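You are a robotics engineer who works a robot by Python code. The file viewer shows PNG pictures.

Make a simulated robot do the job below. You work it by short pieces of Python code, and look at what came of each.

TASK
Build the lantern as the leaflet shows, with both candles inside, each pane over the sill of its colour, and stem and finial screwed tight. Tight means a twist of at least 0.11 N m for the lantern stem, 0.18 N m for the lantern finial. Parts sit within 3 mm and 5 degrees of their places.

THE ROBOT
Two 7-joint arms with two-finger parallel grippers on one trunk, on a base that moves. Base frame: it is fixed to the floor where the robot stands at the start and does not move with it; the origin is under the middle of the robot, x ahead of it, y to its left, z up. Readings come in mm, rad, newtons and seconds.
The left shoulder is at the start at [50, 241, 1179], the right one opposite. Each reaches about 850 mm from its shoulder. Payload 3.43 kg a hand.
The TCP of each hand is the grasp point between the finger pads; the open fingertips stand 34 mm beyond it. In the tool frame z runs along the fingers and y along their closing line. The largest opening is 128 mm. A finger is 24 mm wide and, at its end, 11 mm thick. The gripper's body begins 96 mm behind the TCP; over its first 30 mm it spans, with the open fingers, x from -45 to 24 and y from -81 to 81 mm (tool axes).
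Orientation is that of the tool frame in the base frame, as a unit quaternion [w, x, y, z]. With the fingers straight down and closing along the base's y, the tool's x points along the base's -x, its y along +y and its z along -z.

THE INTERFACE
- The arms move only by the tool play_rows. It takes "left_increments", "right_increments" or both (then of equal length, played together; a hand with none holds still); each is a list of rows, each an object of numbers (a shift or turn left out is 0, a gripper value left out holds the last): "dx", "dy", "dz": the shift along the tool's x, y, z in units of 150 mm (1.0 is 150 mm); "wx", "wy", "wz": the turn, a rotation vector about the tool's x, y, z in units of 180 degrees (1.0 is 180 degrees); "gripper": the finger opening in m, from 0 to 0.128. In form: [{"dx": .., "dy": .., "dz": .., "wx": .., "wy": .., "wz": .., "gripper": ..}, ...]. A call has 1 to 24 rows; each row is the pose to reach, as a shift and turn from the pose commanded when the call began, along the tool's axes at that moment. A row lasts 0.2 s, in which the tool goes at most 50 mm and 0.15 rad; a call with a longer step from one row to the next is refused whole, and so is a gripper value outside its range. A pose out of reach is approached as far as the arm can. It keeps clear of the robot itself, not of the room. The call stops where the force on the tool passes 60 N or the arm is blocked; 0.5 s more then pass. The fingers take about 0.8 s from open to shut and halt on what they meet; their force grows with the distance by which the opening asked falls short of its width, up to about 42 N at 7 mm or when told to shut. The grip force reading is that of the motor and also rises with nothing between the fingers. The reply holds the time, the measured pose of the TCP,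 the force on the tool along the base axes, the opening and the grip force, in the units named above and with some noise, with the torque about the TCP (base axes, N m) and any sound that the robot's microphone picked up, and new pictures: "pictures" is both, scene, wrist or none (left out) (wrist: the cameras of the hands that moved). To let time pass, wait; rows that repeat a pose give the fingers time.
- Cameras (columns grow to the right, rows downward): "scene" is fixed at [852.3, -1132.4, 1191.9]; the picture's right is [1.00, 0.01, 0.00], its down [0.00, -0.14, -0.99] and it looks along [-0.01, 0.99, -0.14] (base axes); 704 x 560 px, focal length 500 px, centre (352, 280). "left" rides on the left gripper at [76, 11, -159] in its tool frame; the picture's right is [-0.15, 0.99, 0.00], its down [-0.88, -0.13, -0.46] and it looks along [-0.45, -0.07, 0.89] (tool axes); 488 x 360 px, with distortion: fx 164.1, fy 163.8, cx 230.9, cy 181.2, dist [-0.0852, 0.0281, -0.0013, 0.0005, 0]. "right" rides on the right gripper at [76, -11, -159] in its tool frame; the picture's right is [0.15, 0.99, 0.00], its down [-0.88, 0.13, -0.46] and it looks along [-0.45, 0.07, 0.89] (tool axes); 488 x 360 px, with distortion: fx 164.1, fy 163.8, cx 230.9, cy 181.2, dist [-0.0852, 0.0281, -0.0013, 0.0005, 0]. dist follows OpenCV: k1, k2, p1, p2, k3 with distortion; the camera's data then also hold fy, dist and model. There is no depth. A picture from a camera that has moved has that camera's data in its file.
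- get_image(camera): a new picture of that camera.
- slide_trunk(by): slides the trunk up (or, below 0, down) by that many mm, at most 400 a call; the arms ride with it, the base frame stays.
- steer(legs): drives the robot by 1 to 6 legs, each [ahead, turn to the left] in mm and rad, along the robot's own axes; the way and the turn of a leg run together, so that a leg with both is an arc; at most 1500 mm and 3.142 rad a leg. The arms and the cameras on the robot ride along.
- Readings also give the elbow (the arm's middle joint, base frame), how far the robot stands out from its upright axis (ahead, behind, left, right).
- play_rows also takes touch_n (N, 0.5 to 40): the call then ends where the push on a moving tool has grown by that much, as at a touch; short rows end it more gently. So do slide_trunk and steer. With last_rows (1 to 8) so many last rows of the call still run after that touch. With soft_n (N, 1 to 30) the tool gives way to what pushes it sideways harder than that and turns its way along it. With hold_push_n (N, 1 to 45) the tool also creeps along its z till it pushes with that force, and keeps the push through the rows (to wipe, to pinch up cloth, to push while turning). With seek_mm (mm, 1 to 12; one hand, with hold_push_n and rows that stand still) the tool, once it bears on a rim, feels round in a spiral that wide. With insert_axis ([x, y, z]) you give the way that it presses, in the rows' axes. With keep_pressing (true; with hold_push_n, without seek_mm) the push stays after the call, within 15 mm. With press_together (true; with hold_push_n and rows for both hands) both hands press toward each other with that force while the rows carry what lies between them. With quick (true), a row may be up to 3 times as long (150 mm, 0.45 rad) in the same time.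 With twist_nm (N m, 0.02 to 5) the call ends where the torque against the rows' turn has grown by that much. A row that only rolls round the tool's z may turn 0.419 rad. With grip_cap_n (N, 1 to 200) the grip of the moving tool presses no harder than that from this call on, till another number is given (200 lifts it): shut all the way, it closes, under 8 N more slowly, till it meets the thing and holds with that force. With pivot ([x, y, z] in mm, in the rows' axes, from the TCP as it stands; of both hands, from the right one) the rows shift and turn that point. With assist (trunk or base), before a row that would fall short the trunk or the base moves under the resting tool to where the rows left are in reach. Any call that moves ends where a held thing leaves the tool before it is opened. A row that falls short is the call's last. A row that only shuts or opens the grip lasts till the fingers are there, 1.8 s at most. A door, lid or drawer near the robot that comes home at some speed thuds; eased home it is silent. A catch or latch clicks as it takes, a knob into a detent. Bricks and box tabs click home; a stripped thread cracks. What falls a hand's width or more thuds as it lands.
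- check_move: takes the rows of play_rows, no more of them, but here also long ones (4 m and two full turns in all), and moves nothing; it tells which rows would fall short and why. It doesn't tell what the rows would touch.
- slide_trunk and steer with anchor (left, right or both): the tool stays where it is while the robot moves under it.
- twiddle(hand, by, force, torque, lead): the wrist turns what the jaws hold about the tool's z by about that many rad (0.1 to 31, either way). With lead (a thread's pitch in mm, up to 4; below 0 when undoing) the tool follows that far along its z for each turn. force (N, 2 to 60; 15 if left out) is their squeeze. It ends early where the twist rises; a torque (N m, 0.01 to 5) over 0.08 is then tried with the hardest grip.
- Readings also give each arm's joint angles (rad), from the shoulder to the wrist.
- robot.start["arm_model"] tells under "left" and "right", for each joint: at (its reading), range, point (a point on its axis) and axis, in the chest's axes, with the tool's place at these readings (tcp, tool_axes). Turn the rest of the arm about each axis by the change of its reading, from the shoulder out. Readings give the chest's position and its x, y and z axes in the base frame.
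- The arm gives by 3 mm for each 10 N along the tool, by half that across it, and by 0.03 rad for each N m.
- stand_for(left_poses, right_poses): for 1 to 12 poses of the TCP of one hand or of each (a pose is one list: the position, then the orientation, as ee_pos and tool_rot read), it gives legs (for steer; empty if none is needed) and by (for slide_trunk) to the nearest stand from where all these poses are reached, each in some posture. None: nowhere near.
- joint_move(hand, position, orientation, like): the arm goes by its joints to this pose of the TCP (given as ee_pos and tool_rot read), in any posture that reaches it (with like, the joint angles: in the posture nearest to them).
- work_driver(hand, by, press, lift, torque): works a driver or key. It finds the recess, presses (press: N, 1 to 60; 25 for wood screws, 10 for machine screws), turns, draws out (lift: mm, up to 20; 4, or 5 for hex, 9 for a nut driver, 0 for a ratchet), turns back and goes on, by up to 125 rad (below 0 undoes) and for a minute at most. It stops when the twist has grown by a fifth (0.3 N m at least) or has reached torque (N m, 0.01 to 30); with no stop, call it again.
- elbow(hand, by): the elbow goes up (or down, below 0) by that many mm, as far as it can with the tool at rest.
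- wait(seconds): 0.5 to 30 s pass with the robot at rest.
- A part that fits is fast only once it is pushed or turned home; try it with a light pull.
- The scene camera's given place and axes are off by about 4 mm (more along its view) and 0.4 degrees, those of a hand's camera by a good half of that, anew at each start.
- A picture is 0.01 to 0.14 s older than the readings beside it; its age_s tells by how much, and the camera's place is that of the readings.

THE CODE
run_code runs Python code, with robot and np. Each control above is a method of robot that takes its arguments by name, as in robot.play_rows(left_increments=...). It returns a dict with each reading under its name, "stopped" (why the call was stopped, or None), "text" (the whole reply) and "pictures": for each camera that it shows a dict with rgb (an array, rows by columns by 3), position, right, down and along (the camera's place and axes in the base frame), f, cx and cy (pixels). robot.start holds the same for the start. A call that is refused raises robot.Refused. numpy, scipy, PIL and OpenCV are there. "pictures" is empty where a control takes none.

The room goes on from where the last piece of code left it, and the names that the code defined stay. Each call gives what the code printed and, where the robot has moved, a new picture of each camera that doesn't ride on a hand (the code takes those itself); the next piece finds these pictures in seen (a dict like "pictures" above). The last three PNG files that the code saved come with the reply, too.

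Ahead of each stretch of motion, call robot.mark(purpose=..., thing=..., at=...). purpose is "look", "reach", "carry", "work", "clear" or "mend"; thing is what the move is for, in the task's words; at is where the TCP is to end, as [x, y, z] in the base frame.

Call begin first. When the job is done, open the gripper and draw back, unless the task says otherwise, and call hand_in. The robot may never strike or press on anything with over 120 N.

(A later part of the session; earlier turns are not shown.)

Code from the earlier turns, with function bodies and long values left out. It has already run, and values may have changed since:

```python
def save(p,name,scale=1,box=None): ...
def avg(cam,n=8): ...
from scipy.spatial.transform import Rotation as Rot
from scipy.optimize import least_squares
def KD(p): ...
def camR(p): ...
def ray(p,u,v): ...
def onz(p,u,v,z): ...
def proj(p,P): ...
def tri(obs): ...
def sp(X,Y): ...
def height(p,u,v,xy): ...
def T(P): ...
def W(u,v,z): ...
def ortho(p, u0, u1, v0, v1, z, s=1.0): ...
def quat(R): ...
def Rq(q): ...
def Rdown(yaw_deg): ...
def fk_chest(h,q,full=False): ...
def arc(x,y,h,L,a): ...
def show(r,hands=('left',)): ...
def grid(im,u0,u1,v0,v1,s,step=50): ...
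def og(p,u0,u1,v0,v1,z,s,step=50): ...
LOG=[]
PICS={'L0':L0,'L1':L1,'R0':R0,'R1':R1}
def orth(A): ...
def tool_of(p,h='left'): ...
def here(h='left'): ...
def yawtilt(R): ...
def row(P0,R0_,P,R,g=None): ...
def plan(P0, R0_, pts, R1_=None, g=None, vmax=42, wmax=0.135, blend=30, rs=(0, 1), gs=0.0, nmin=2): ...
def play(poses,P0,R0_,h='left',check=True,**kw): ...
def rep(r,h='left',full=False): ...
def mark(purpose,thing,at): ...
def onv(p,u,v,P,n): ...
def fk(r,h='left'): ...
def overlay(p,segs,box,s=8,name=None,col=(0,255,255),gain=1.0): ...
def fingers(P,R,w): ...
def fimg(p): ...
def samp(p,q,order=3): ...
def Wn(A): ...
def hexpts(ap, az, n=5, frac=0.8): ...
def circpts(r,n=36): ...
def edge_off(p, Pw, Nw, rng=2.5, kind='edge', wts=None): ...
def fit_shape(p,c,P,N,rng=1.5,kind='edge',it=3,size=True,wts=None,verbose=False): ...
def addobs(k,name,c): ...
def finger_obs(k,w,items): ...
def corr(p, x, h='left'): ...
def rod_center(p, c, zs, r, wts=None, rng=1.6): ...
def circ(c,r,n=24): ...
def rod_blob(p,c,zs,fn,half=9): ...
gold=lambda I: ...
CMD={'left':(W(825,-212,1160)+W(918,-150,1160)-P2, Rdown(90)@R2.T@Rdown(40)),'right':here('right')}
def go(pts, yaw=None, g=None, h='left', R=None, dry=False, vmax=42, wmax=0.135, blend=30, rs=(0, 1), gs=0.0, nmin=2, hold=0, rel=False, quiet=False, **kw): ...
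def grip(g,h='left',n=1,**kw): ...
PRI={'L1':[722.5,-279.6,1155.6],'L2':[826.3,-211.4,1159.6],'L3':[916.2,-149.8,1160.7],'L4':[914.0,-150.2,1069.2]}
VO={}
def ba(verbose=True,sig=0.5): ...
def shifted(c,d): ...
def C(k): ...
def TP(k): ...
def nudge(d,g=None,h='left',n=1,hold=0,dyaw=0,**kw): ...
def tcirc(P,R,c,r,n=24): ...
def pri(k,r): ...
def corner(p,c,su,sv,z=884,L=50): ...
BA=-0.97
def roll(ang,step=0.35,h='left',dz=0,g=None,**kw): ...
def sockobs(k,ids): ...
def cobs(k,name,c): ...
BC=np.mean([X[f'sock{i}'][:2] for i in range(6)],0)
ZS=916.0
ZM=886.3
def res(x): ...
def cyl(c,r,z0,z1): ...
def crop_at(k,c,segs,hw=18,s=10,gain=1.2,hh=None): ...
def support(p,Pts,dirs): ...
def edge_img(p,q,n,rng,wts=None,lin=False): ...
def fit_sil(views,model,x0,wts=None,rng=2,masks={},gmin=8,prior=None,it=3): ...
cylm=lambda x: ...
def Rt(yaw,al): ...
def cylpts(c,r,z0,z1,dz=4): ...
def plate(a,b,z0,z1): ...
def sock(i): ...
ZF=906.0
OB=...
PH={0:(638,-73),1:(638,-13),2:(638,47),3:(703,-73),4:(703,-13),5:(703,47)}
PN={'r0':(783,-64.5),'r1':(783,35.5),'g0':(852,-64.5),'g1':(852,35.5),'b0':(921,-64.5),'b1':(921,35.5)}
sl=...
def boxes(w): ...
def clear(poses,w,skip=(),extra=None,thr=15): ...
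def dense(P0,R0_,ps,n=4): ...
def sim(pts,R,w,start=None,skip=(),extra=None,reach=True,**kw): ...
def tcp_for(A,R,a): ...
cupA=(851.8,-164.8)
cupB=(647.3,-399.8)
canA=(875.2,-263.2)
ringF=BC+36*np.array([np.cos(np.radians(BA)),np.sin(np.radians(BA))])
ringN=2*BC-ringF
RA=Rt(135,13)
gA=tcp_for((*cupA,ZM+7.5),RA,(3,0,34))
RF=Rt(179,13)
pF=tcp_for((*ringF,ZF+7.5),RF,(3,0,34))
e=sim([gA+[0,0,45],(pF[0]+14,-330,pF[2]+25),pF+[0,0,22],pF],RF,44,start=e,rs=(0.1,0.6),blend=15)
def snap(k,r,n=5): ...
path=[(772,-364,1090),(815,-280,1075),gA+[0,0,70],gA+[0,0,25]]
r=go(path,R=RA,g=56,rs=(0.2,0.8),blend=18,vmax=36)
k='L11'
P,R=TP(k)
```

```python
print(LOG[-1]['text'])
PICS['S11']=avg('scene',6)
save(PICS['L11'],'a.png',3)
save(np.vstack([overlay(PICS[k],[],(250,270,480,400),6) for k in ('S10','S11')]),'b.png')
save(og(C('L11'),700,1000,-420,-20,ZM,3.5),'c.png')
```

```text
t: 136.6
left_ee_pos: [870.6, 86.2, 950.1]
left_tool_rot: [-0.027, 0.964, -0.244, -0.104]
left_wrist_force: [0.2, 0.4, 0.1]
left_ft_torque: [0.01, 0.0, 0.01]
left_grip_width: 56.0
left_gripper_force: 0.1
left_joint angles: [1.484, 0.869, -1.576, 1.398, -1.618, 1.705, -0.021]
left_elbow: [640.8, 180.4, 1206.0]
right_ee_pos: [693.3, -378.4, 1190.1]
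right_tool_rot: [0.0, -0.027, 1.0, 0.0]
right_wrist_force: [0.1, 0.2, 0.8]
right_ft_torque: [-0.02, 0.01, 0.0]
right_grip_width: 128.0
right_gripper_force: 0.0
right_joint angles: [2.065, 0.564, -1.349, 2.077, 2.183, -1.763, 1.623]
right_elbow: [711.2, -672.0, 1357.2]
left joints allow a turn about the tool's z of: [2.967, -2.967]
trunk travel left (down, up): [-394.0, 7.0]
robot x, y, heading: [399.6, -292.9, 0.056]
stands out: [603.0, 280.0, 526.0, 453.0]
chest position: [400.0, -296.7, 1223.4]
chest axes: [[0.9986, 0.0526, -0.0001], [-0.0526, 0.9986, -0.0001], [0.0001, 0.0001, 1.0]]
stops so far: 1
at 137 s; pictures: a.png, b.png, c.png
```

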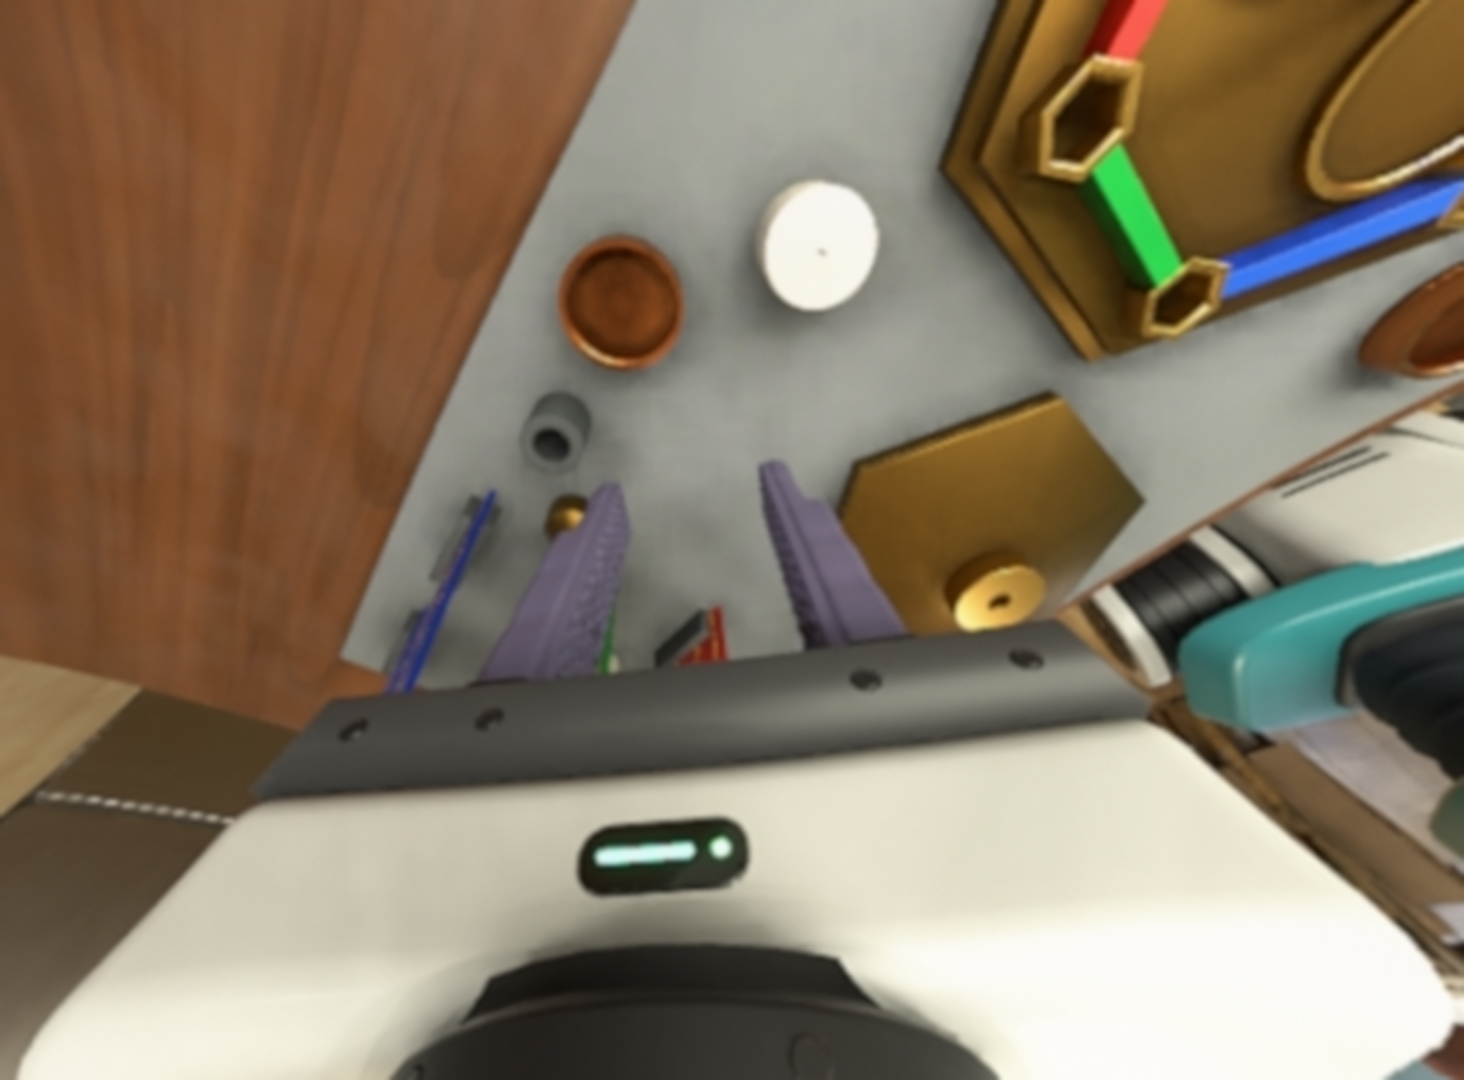

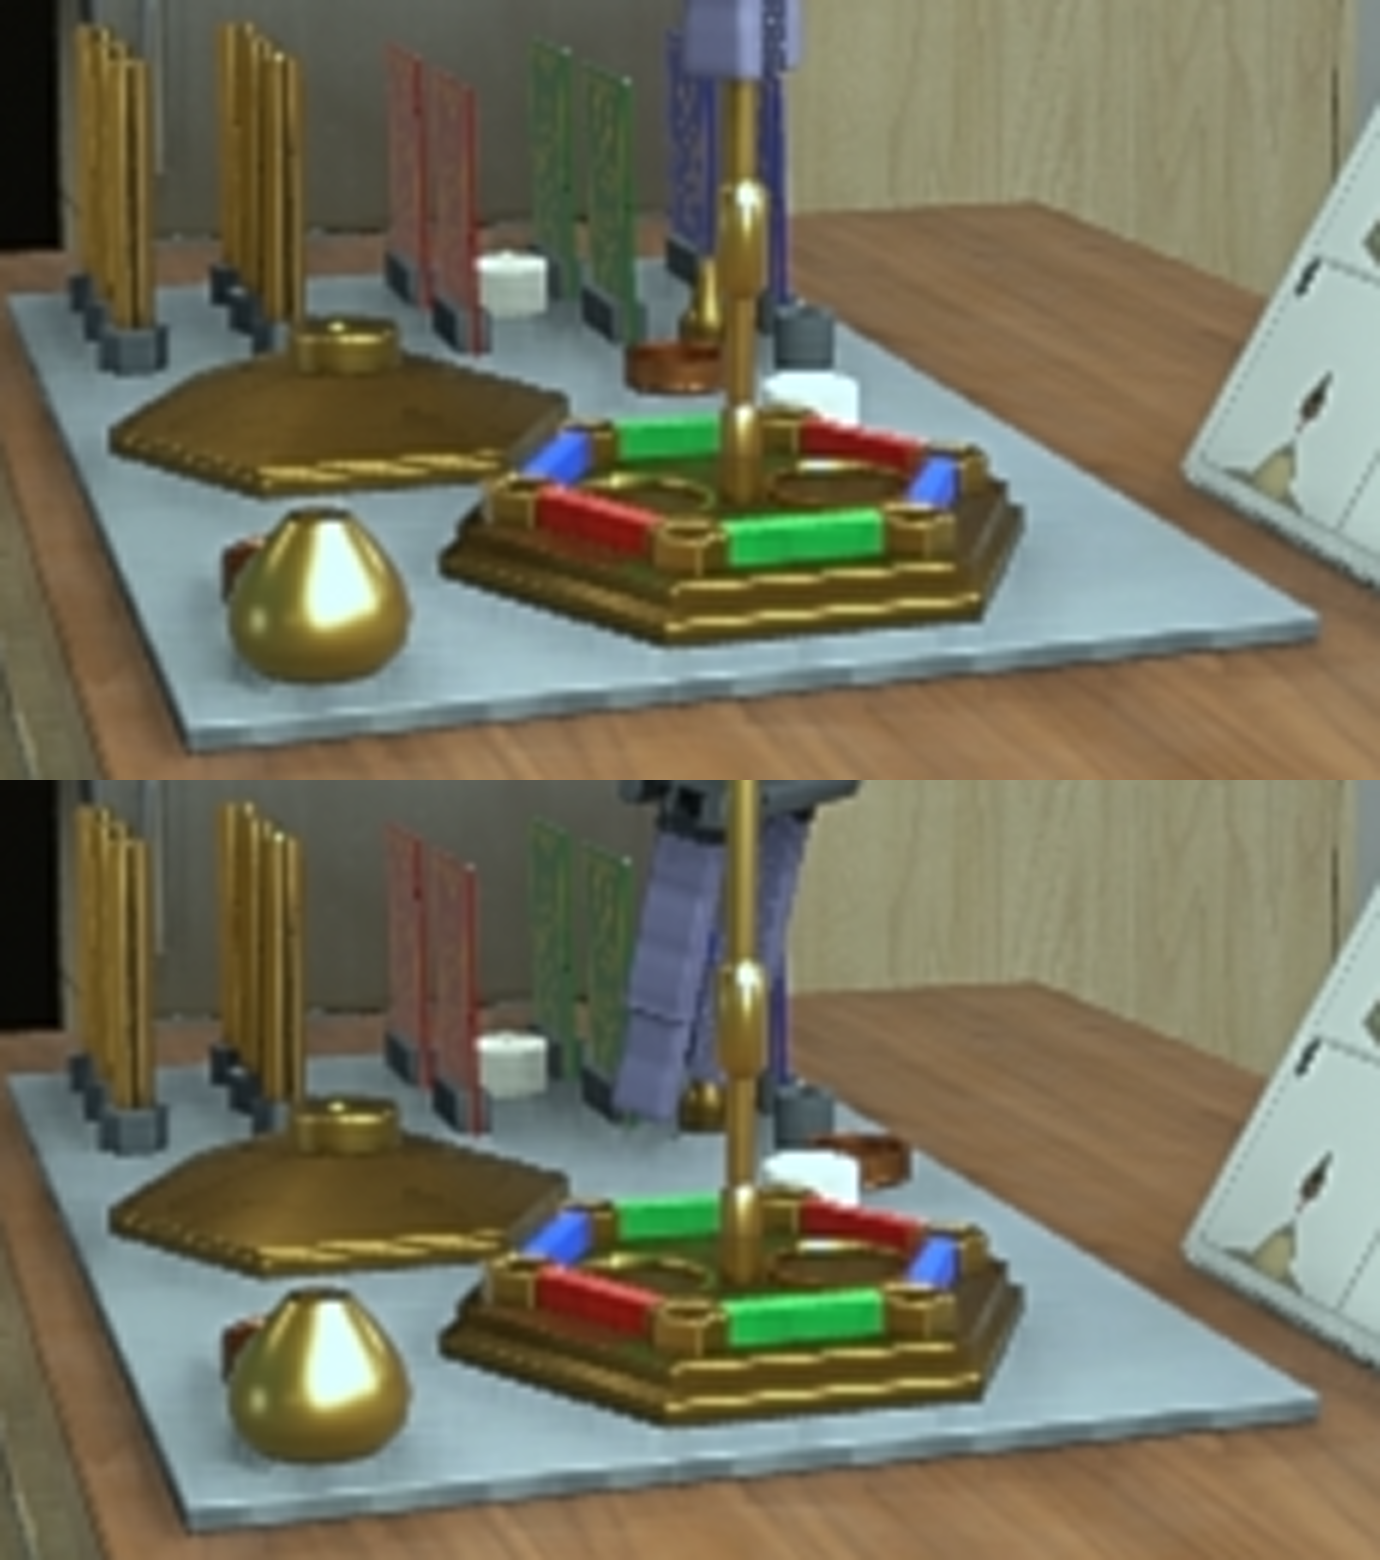

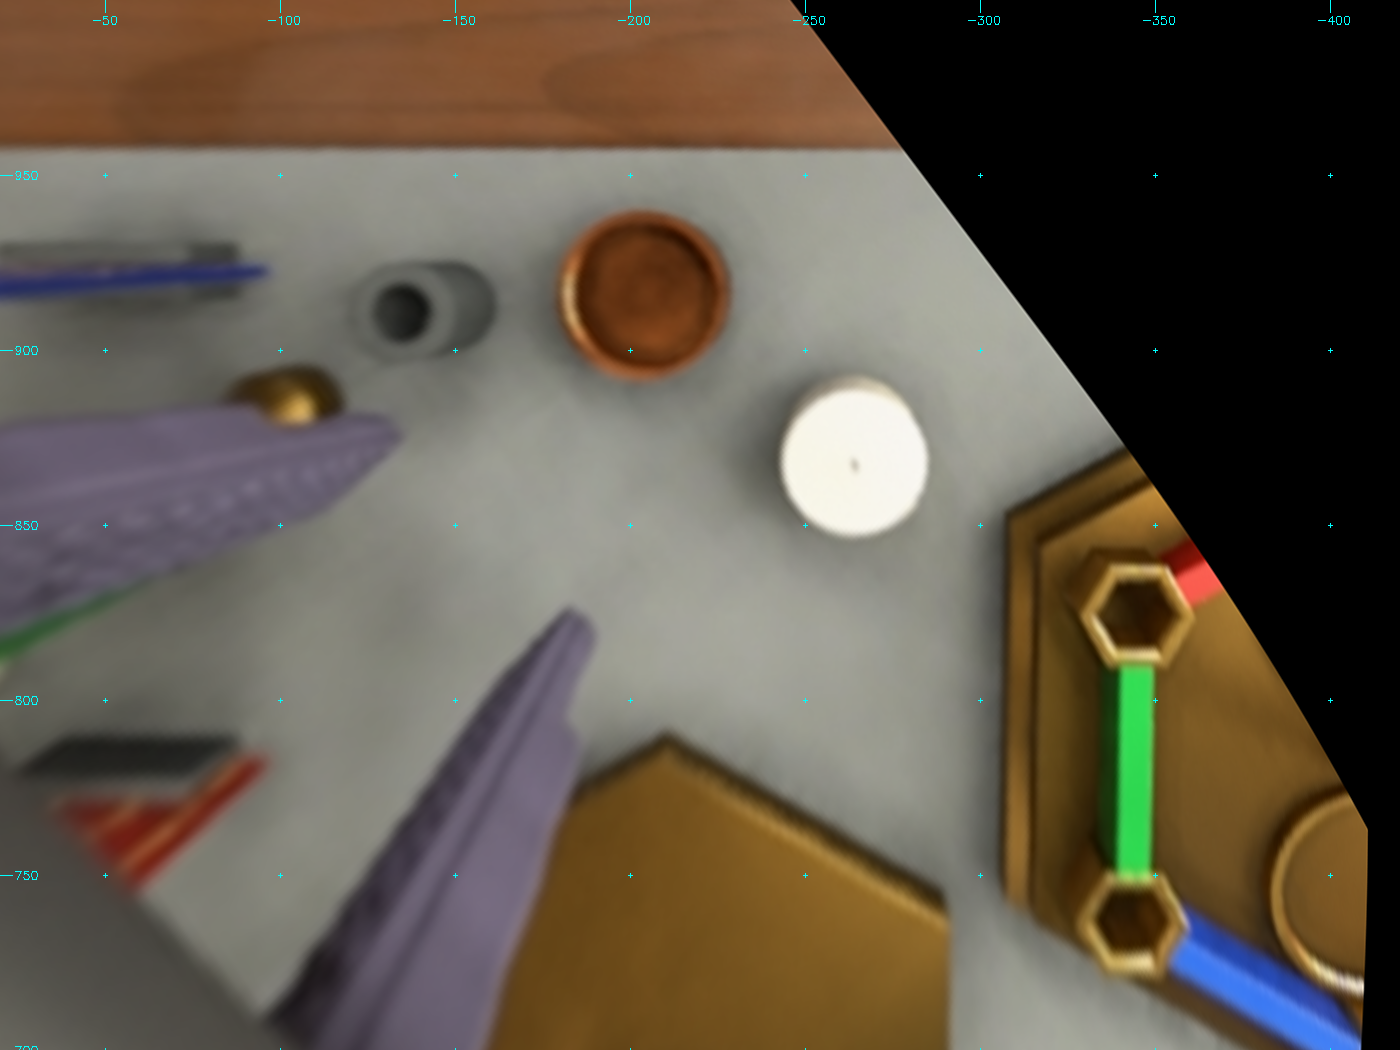

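```python
def resync(k): CMD['left']=TP(k)
resync('L11')
x_,e_=fit_sil(['L11'],cylm,[917.5,-206.5,22,14.5],wts=[-0.6,0,1],prior=[5,5,1,0.2],rng=3); print(x_,e_)
print('candle check',fit_sil(['L11'],cylm,[*canA,18,24],wts=[-1,-1,-1],prior=[5,5,1,0.2]))
cupA=tuple(x_[:2]); gA=tcp_for((*cupA,ZM+7.5),RA,(3,0,34)); print(gA)
path=[gA+[-6,4,26],gA+[0,0,14]]
e=sim(path,RA,56,blend=10,vmax=25); sim([gA],RA,56,start=e)
mark('reach','candle cup',gA)
r=go(path,R=RA,blend=10,vmax=25)
print(snap('L12',r))
k='L12'; P,R=TP(k)
x_,e_=fit_sil([k],cylm,[*cupA,22,14.5],wts=[-0.6,0,1],prior=[5,5,0.5,0.3],masks={k:(210,330)}); print(x_,e_)
overlay(C(k),fingers(P,R,56)+cyl(cupA,22,ZM,ZM+14.5),(160,100,300,220),8,'a.png')
```

```text
[ 916.4  -206.59   22.22   14.46] 0.14
candle check (array([ 874.36, -263.18,   18.15,   23.92]), 0.22)
[ 919.74 -209.93  927.6 ]
6 rows every row is in reach {'holder': (7.1, 'tip-1', 7), 'canA': (12.0, 'tip1', 18)}
2 rows every row is in reach {'canA': (12.8, 'tip1', 7)}
t=138.2 stop=None cam-TCP=[ 918.16 -209.95  943.35] read=[ 917.99 -208.95  941.7 ] yaw=134.73 tilt=[-9.12  9.2 ] F=[ 0.19 -0.06  1.  ] M=[-0.   -0.01 -0.02] w=56.0 gf=0.1 q=[1.48, 0.586, -1.58, 0.963, -1.637, 1.705, -0.173] chestz=1223.4
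   ["left joints allow a turn about the tool's z of: [2.793, -3.142]"]
   cmd [ 919.74 -209.93  941.6 ] 135.0 [-9.11  9.11]
[ 918.26 -209.73  942.52]
[ 917.71 -207.26   21.71   14.5 ] 0.09
at 138 s; pictures: scene, a.png
```

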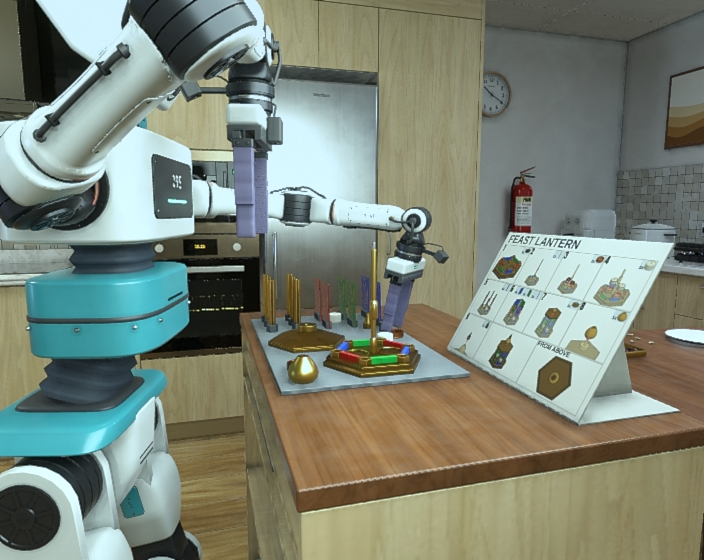

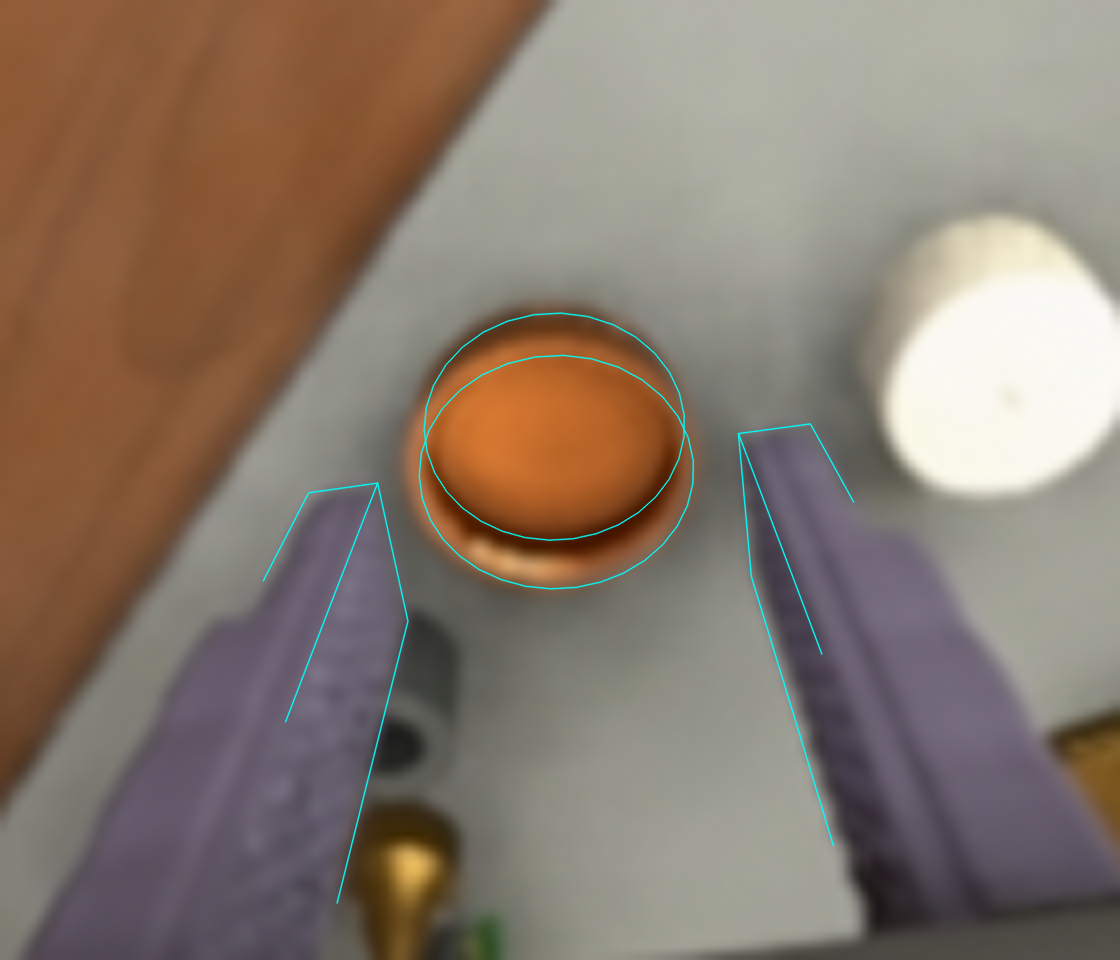

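```python
def off(k): return T(CMD['left'][0])-T(TP(k)[0])
cupA=(917.5,-207.0); gA=tcp_for((*cupA,ZM+7.5),RA,(3,0,34))
r=go([gA+off('L12')],vmax=8,nmin=3)
r=grip(0,grip_cap_n=18)
e=CMD['left']; c=T(e[0])
path=[c+[0,0,42],(pF[0]+18,-345,pF[2]+24),pF+[0,0,22],pF+[0,0,15]]
cupbox={'cup':([-19,-22,24],[25,22,44])}
sim(path,RF,44,rs=(0.1,0.65),blend=15,extra=cupbox)
```

```text
t=139.4 stop=None cam-TCP=[ 920.82 -210.11  927.06] read=[ 918.87 -210.88  927.5 ] yaw=134.77 tilt=[-9.1   9.22] F=[ 0.04 -1.26  0.  ] M=[ 0.02 -0.01 -0.03] w=56.0 gf=0.0 q=[1.456, 0.572, -1.585, 0.935, -1.644, 1.676, -0.183] chestz=1223.4
   ["left joints allow a turn about the tool's z of: [2.793, -3.142]"]
   cmd [ 922.32 -210.54  926.68] 135.0 [-9.11  9.11]
t=140.7 stop=None cam-TCP=[ 921.04 -209.62  927.65] read=[ 918.95 -210.59  927.4 ] yaw=135.31 tilt=[-9.21  9.1 ] F=[-0.02 -0.41  0.3 ] M=[ 0.03 -0.03  0.02] w=44.3 gf=16.7 q=[1.456, 0.572, -1.585, 0.934, -1.644, 1.676, -0.176] chestz=1223.4
   ["left joints allow a turn about the tool's z of: [2.793, -3.142]"]
13 rows every row is in reach {'holder': (14.4, 'cup', 0), 'canA': (14.0, 'cup', 26), 'sills': (1.9, 'cup', 51), 'stem': (6.4, 'cup', 49)}
at 141 s; pictures: scene
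```

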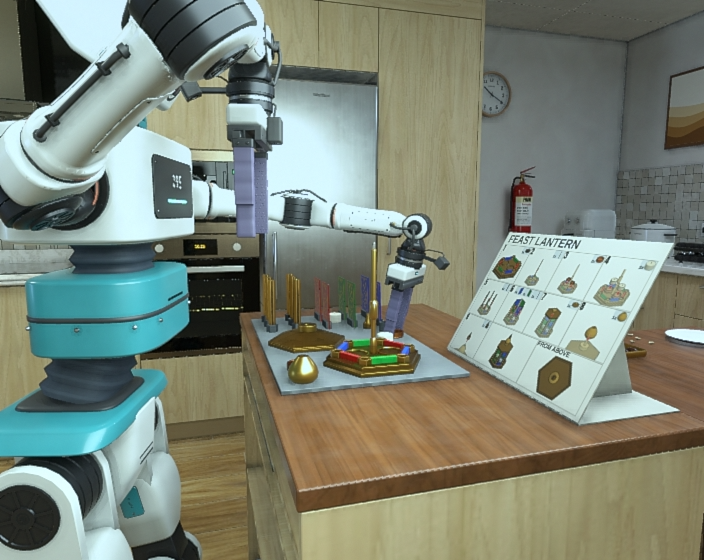

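```python
mark('carry','candle cup',pF)
r=go(path,R=RF,rs=(0.1,0.65),blend=15,vmax=32)
print(snap('L13',r),T(r['left_elbow']))
k='L13'; P,R=TP(k); cc=T(P+R@np.array([3,0,34])); print('cup axis point',cc,ringF)
def hexring(c,ap,az): a=np.radians(az+30+60*np.arange(7)); return Wn(np.array(c,float)+ap/np.cos(np.pi/6)*np.c_[np.cos(a),np.sin(a),0*a])
def basemodel(): return [hexring((*sock(i),ZS),10.5,BA) for i in range(6)]+[circ((*ringF,909),25.3,36),circ((*ringN,909),25.3,36)]
overlay(C(k),basemodel()+cyl(cc[:2],22,cc[2]-7.5,cc[2]+7),(140,80,330,220),7,'a.png',gain=1.3)
PICS['S13']=avg('scene',4); overlay(C('S13'),[],(320,200,460,385),6,'b.png')
```

```text
t=143.8 stop=None cam-TCP=[ 840.65 -395.15  961.42] read=[ 840.18 -394.68  961.7 ] yaw=179.11 tilt=[-13.13   0.23] F=[ 0.86 -0.26 -0.5 ] M=[ 0.03  0.05 -0.02] w=43.9 gf=16.2 q=[1.461, 0.367, -1.48, 1.117, -1.494, 1.702, 0.981] chestz=1223.4
   ["left joints allow a turn about the tool's z of: [3.84, -1.92]"]
   cmd [ 842.67 -396.72  962.3 ] 179.0 [-12.89   0.22]
[ 840.65 -395.29  961.56] [ 709.97 -159.62 1195.3 ]
cup axis point [ 835.77 -395.2   927.78] [ 837.94 -396.64]
at 144 s; pictures: scene, a.png, b.png
```

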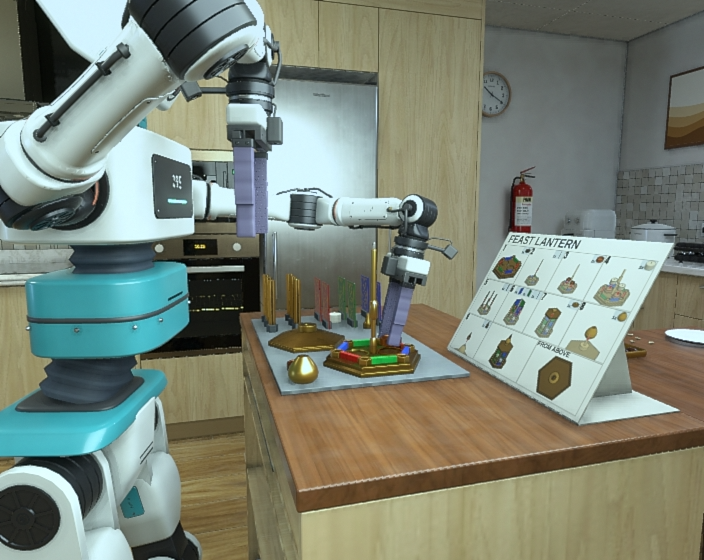

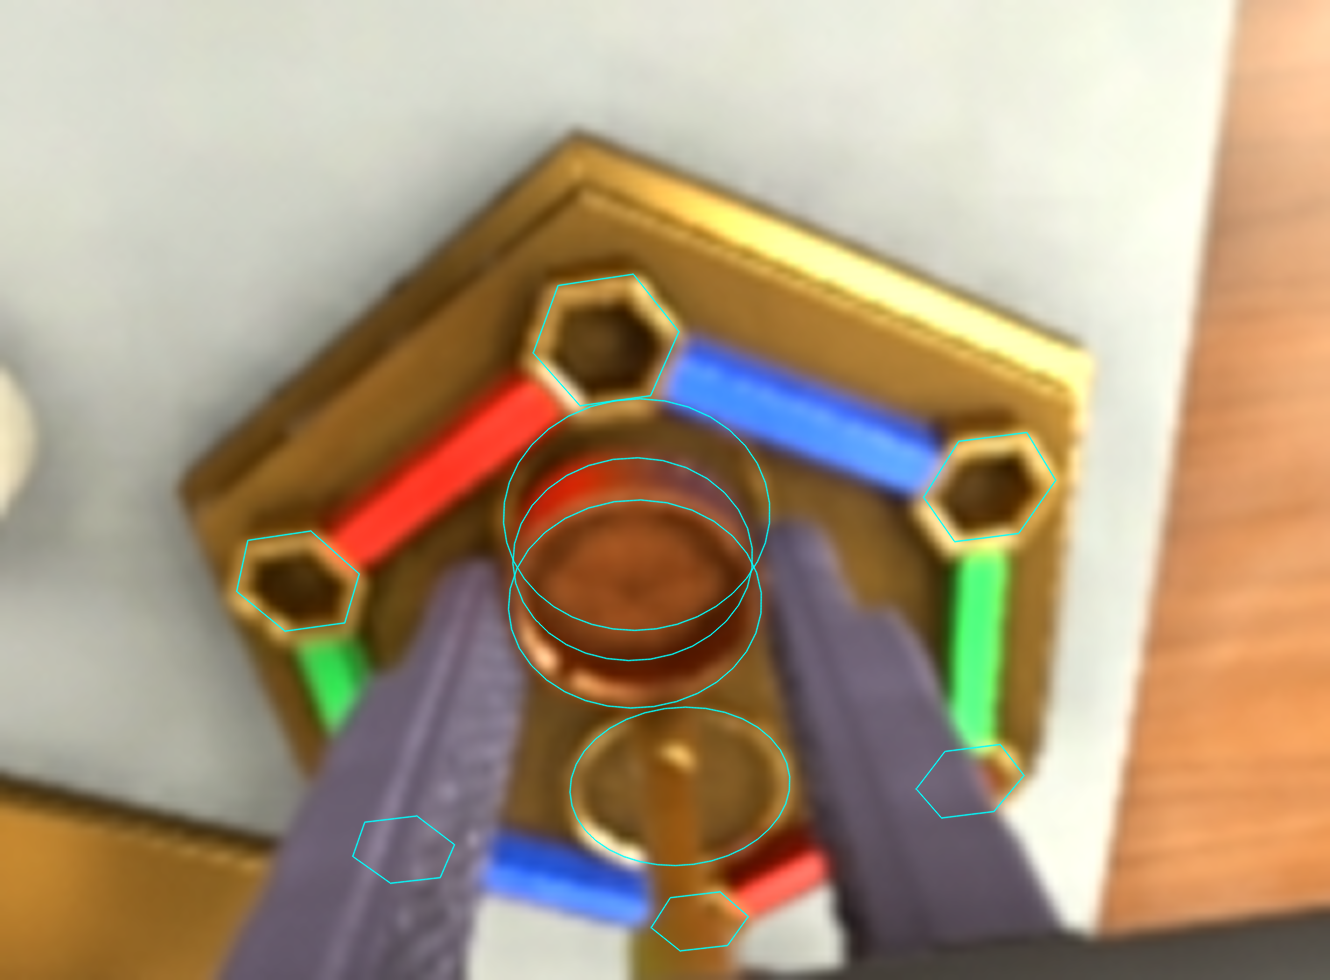

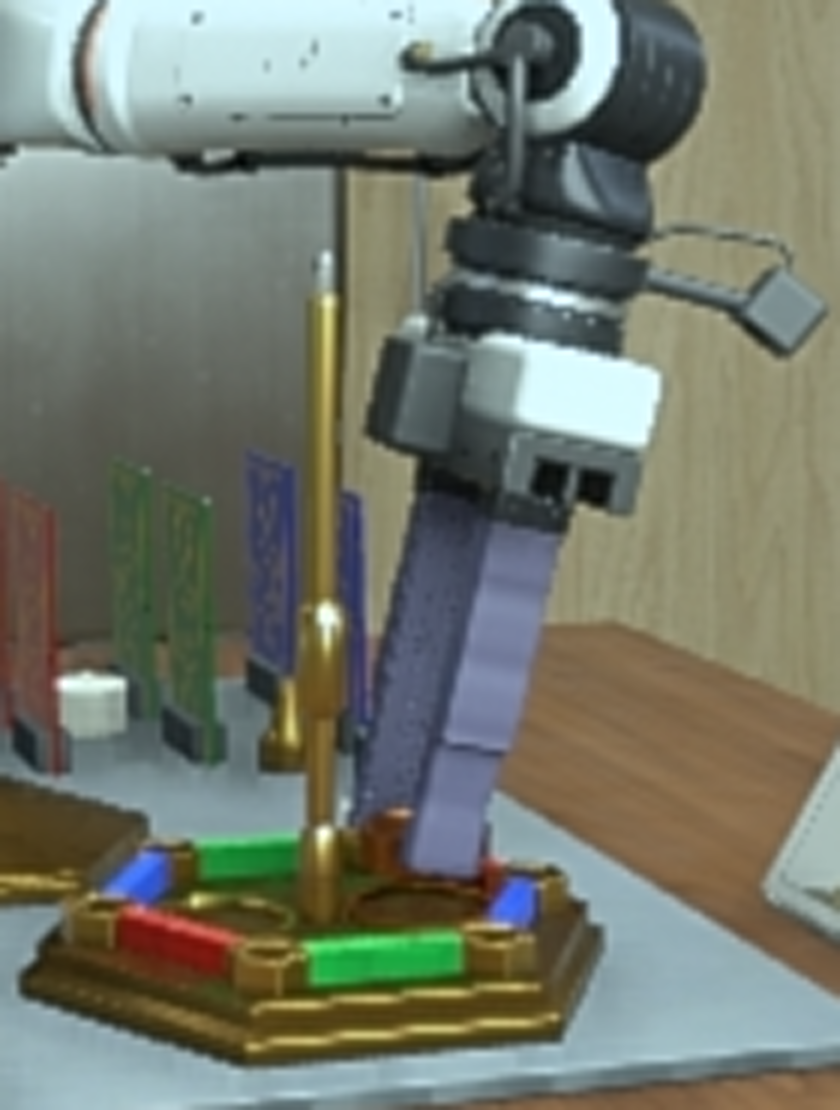

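```python
def locate(k,ids,verbose=True):
    # shift the view so that the seen sockets fall on the map
    D=[];p=C(k)
    for i in ids:
        c,dr,e=fit_shape(p,(*sock(i),ZS),*hexpts(10.5,BA),rng=1.6,kind='ridge'); D.append(c[:2]-sock(i))
        if verbose: print('  sock',i,D[-1],round(dr,2),round(e,2))
    d=np.mean(D,0); VO[k][:2]-=d; return T(TP(k)[0])
print(locate('L13',[0,1,5]))
P,R=TP('L13'); cc=T(P+R@np.array([3.5,0,34])); d=ringF-cc[:2]; print(cc,d)
c=T(CMD['left'][0])
r=go([c+[*d,-5],c+[*d,-19]],vmax=3,blend=2,touch_n=4)
```

```text
sock 0 [-0.94 -0.15] -0.17 0.39
  sock 1 [-1.52  0.01] -0.37 0.59
  sock 5 [-1.01 -0.02] -0.25 0.23
[ 841.81 -395.24  961.56]
[ 837.42 -395.16  927.66] [ 0.52 -1.49]
t=145.9 stop=stopped in row 8 (left hand): the force on the tool changed by as much as was asked; the commanded pose now lies on the row's line, as far along as the tool got cam-TCP=[ 842.51 -398.98  948.1 ] read=[ 842.   -396.28  947.6 ] yaw=179.03 tilt=[-13.07   0.31] F=[ 0.2   0.67 -0.9 ] M=[0.02 0.   0.01] w=43.9 gf=16.3 q=[1.442, 0.354, -1.489, 1.093, -1.506, 1.681, 0.967] chestz=1223.4
   ["left joints allow a turn about the tool's z of: [3.84, -1.92]", "stopped in row 8 (left hand): the force on the tool changed by as much as was asked; the commanded pose now lies on the row's line, as far along as the tool got"]
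   cmd [ 842.51 -398.98  948.1 ] 179.03 [-13.07   0.31]
at 146 s; pictures: scene
```

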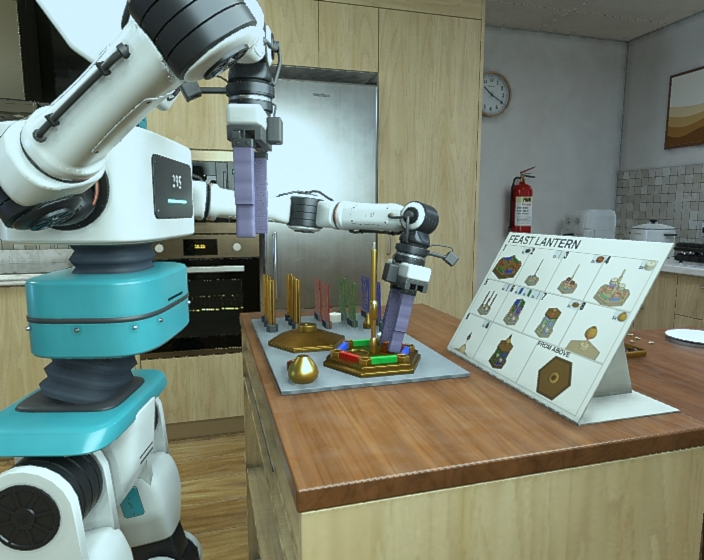

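```python
def meas(r):
    P,R=here(); Pf,_=fk(dict(r,**{'chest position':[401.0,-296.6,1223.4]})); a=np.array([T(P),T(r['left_ee_pos']),T(Pf)]); m=a.mean(0); m[2]=a[:2,2].mean(); return W(*m),R
def go(pts,yaw=None,g=None,h='left',R=None,vmax=36,wmax=0.135,blend=20,rs=(0,1),gs=0.0,nmin=2,hold=0,**kw):
    P0,R0_=CMD[h]
    if np.ndim(pts[0])==0: pts=[pts]
    R1_=R if R is not None else (Rdown(yaw) if yaw is not None else None)
    ps=plan(P0,R0_,pts,R1_,g,vmax,wmax,blend,rs,gs,nmin); ps+= [ps[-1]]*hold
    r=play(ps,P0,R0_,h,**kw)
    if r is None: return
    Pm,Rm=meas(r) if h=='left' else here(h)
    if r['stopped'] and "row's line" in r['stopped']:
        D=dense(P0,R0_,ps,20); j=np.argmin([abs(a[0][2]-Pm[2])*3+np.linalg.norm(a[0]-Pm) for a in D]); CMD[h]=D[j]
    elif r['stopped'] or 'soft_n' in kw or 'seek_mm' in kw: CMD[h]=(Pm,Rm)
    elif 'hold_push_n' in kw: z=ps[-1][1][:,2]; CMD[h]=(ps[-1][0]+z*((Pm-ps[-1][0])@z),ps[-1][1])
    else: CMD[h]=ps[-1][:2]
    rep2(r,Pm,Rm,h); return r
def rep2(r,Pm,Rm,h='left'):
    y,t=yawtilt(Rm); st=r['stopped']; st=st[:95] if st else None
    print(f"t={r['t']} stop={st}\n  at={T(Pm)} cmd={T(CMD[h][0])} yaw={y:.2f} tilt={t} F={T(r[h+'_wrist_force'])} M={T(r[h+'_ft_torque'])} w={r[h+'_grip_width']} gf={r[h+'_gripper_force']} q={r[h+'_joint angles']}")
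    extra=[l for l in r['text'].split('\n') if not l.startswith(('t:','left_','right_','trunk travel','robot x','stands out','chest','stops so far','left joints','right joints','stopped in'))]
    if extra: print('  ',extra)
def grip(g,h='left',n=1,**kw):
    r=robot.play_rows(**{h+'_increments':[{'gripper':g/1000}]*n},**kw); LOG.append(r); rep2(r,*meas(r),h); return r
CMD['left']=(W(*(c+[*d,0])[:2],947.8),RF)
print(snap('L14',r)); print(locate('L14',[0,1,5]))
k='L14'
a=overlay(C(k),[circ((*ringF,909),25.3,36)]+cyl(ringF,22,ZF,ZF+14.5),(190,115,275,195),9,gain=1.5); b=overlay(C(k),[],(190,115,275,195),9,gain=1.5)
save(np.hstack([a,b]),'a.png')
```

```text
[ 842.49 -397.72  947.85]
  sock 0 [-0.4  -0.77] -0.37 0.33
  sock 1 [-1.17 -0.79] -0.35 0.59
  sock 5 [-0.35 -0.48] -0.24 0.29
[ 843.13 -397.04  947.85]
at 146 s; pictures: a.png
```

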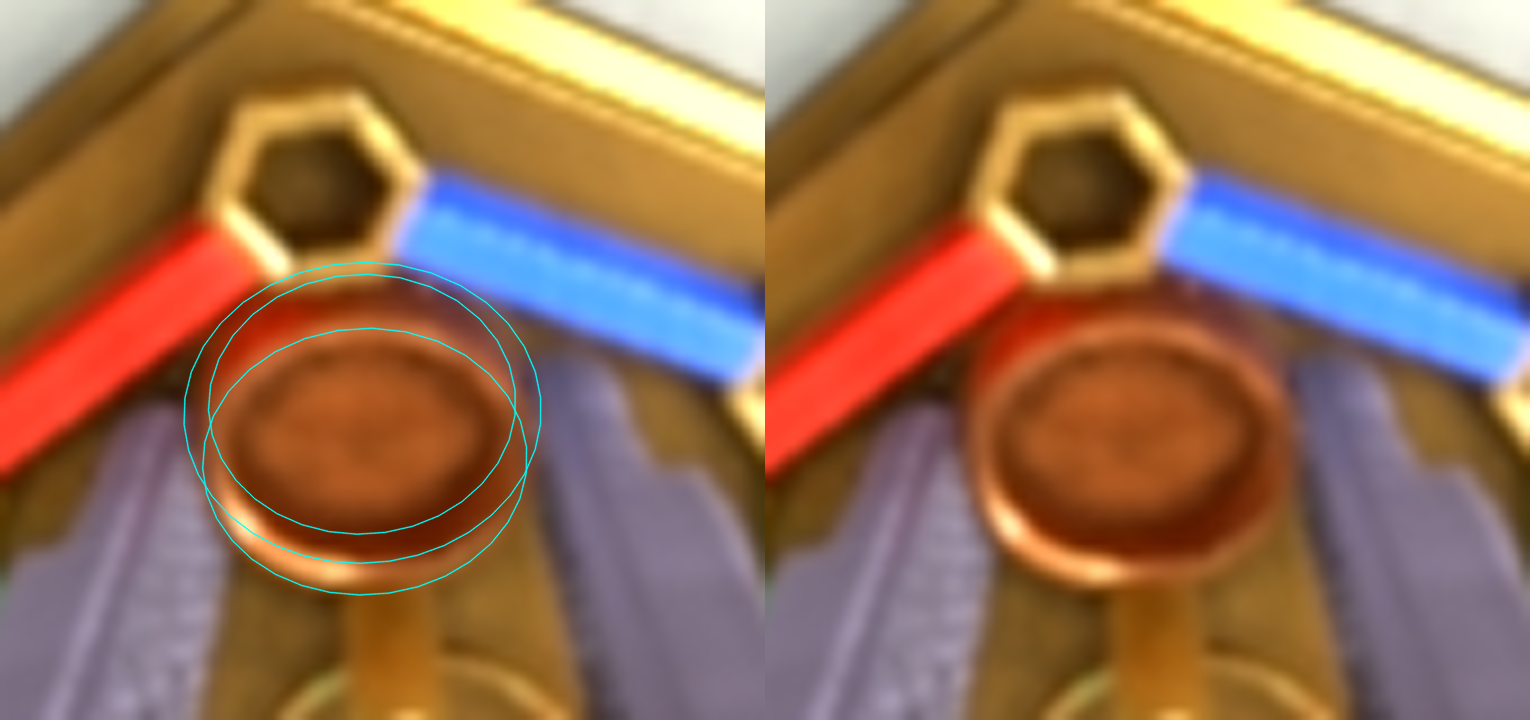

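```python
mark('work','candle cup',(842.7,-396.7,946.5))
r=nudge((0,0,-3),vmax=1.5,hold=2)
```

```text
t=147.2 stop=None
  at=[ 842.63 -397.39  947.54] cmd=[ 843.19 -398.21  944.8 ] yaw=178.99 tilt=[-12.98   0.14] F=[-1.1  1.9  5.1] M=[-0.06  0.01 -0.02] w=43.9 gf=16.5 q=[1.44, 0.354, -1.489, 1.093, -1.508, 1.677, 0.965]
at 147 s; pictures: scene
```

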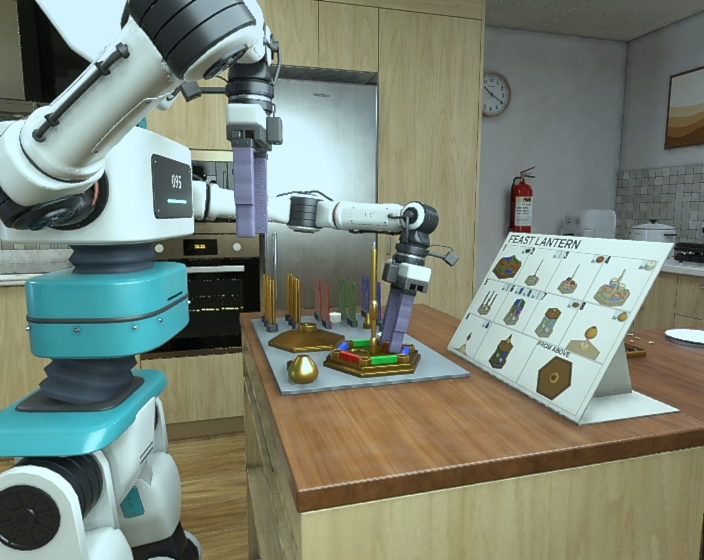

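```python
OB['cupA']=cylpts(ringF,22,ZF,ZF+14.5)
def hexwall(c,R_,az,z0,z1):
    V=[np.array(c)+R_*np.array([np.cos(np.radians(az+60*i)),np.sin(np.radians(az+60*i))]) for i in range(7)]
    return np.vstack([plate(a,b,z0,z1) for a,b in zip(V[:-1],V[1:])])
OB['base']=hexwall(BC,104,BA,ZM,ZF)
RB=Rt(70,13); gB=tcp_for((*cupB,ZM+7.5),RB,(3,0,34)); print(gB)
c=T(CMD['left'][0])
pathB=[c+[0,0,40],(842,-462,1005),(760,-478,1005),gB+[6,-6,66],gB+[0,0,18]]
e=sim(pathB,RB,50,rs=(0.1,0.85),blend=30,vmax=36); e=sim([gB],RB,56,start=e)
RN=Rt(-1,13); pN=tcp_for((*ringN,ZF+7.5),RN,(3,0,34))
pathN=[gB+[0,0,45],pN+[-30,0,25],pN+[0,0,22],pN+[0,0,15]]
e=sim(pathN,RN,44,start=e,rs=(0.2,0.85),blend=15,extra=cupbox)
Pr,Rr=here('right'); CMD['right']=(Pr,Rr)
print(robot.check_move(right_increments=[row(Pr,Rr,W(495,-745,1190),Rr)])['text'])
```

```text
[ 645.68 -404.24  927.6 ]
22 rows every row is in reach {'sills': (2.0, 'tip1', 0), 'cupA': (1.4, 'tip-1', 5)}
2 rows every row is in reach {'base': (10.4, 'tip-1', 5)}
17 rows every row is in reach {'dome': (13.4, 'cup', 18), 'base': (15.0, 'tip-1', 7), 'sills': (1.8, 'cup', 62), 'stem': (6.4, 'cup', 63)}
every row is in reach
at 147 s; pictures: scene
```

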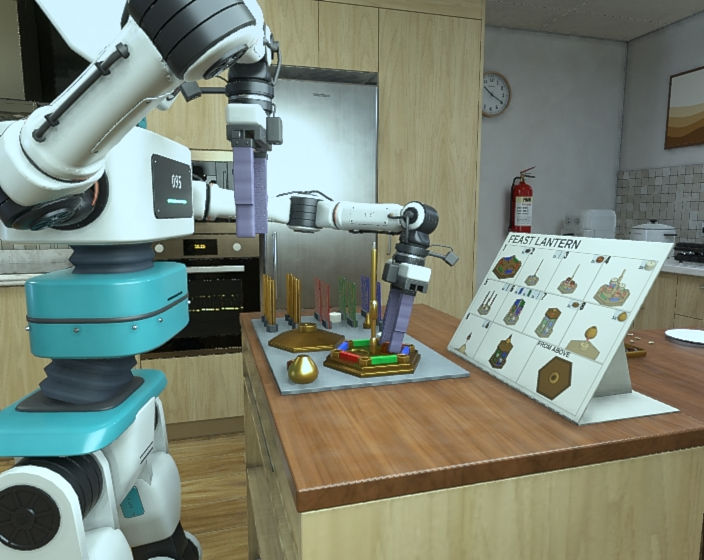

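```python
mark('clear','candle cup',c+[0,0,50])
r=nudge((-0.4,0.8,2.7),g=50,hold=2)
c=T(CMD['left'][0])
pathB=[c+[0,0,56],(842,-462,1005),(760,-478,1005),gB+[6,-6,66],gB+[0,0,18]]
sim(pathB,RB,50,rs=(0.12,0.88),blend=28,vmax=36)
P0,R0_=CMD['left']; ps=plan(P0,R0_,pathB,RB,56,vmax=36,blend=28,rs=(0.12,0.88),gs=0.3)
pr=plan(Pr,Rr,[(495,-745,1190)],vmax=24); pr+= [pr[-1]]*(len(ps)-len(pr)); print(len(ps))
mark('reach','second candle cup',gB)
r=robot.play_rows(left_increments=[row(P0,R0_,*q) for q in ps],right_increments=[row(Pr,Rr,*q) for q in pr]); LOG.append(r)
CMD['left']=ps[-1][:2]; CMD['right']=pr[-1][:2]; rep2(r,*meas(r))
k='L15'; print(snap(k,r)); P,R=TP(k)
x_,e_=fit_sil([k],cylm,[*cupB,22,14],wts=[-0.6,0,1],prior=[5,5,0.5,0.3],masks={k:(200,340)}); print(x_,e_)
overlay(C(k),fingers(P,R,56)+cyl(cupB,22,ZM,ZM+14)+basemodel()+cyl(ringF,22,ZF,ZF+14),(80,60,330,230),6,'a.png',gain=1.2)
PICS['S15']=avg('scene',4); overlay(C('S15'),cyl(ringF,22,ZF,ZF+14)[1:],(320,320,430,385),10,'b.png')
```

```text
t=148.8 stop=None
  at=[ 841.79 -397.18  947.39] cmd=[ 842.79 -397.41  947.5 ] yaw=178.91 tilt=[-12.99   0.09] F=[-0.51 -1.   -0.1 ] M=[ 0.01 -0.04  0.02] w=50.0 gf=0.0 q=[1.44, 0.361, -1.487, 1.105, -1.508, 1.676, 0.97]
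22 rows every row is in reach {'stem': (14.6, 'conn', 1), 'sills': (3.0, 'tip1', 0), 'cupA': (2.3, 'tip-1', 0)}
22
t=153.5 stop=None
  at=[ 643.64 -405.14  947.55] cmd=[ 645.68 -404.24  945.6 ] yaw=70.23 tilt=[ 4.33 12.19] F=[-0.84  0.67  0.4 ] M=[-0.05 -0.   -0.01] w=55.9 gf=0.1 q=[1.555, 0.328, -1.719, 2.019, -1.646, 1.665, 0.021]
[ 643.72 -405.09  947.55]
[ 648.44 -398.89   21.84   14.  ] 0.06
at 154 s; pictures: scene, a.png, b.png
```

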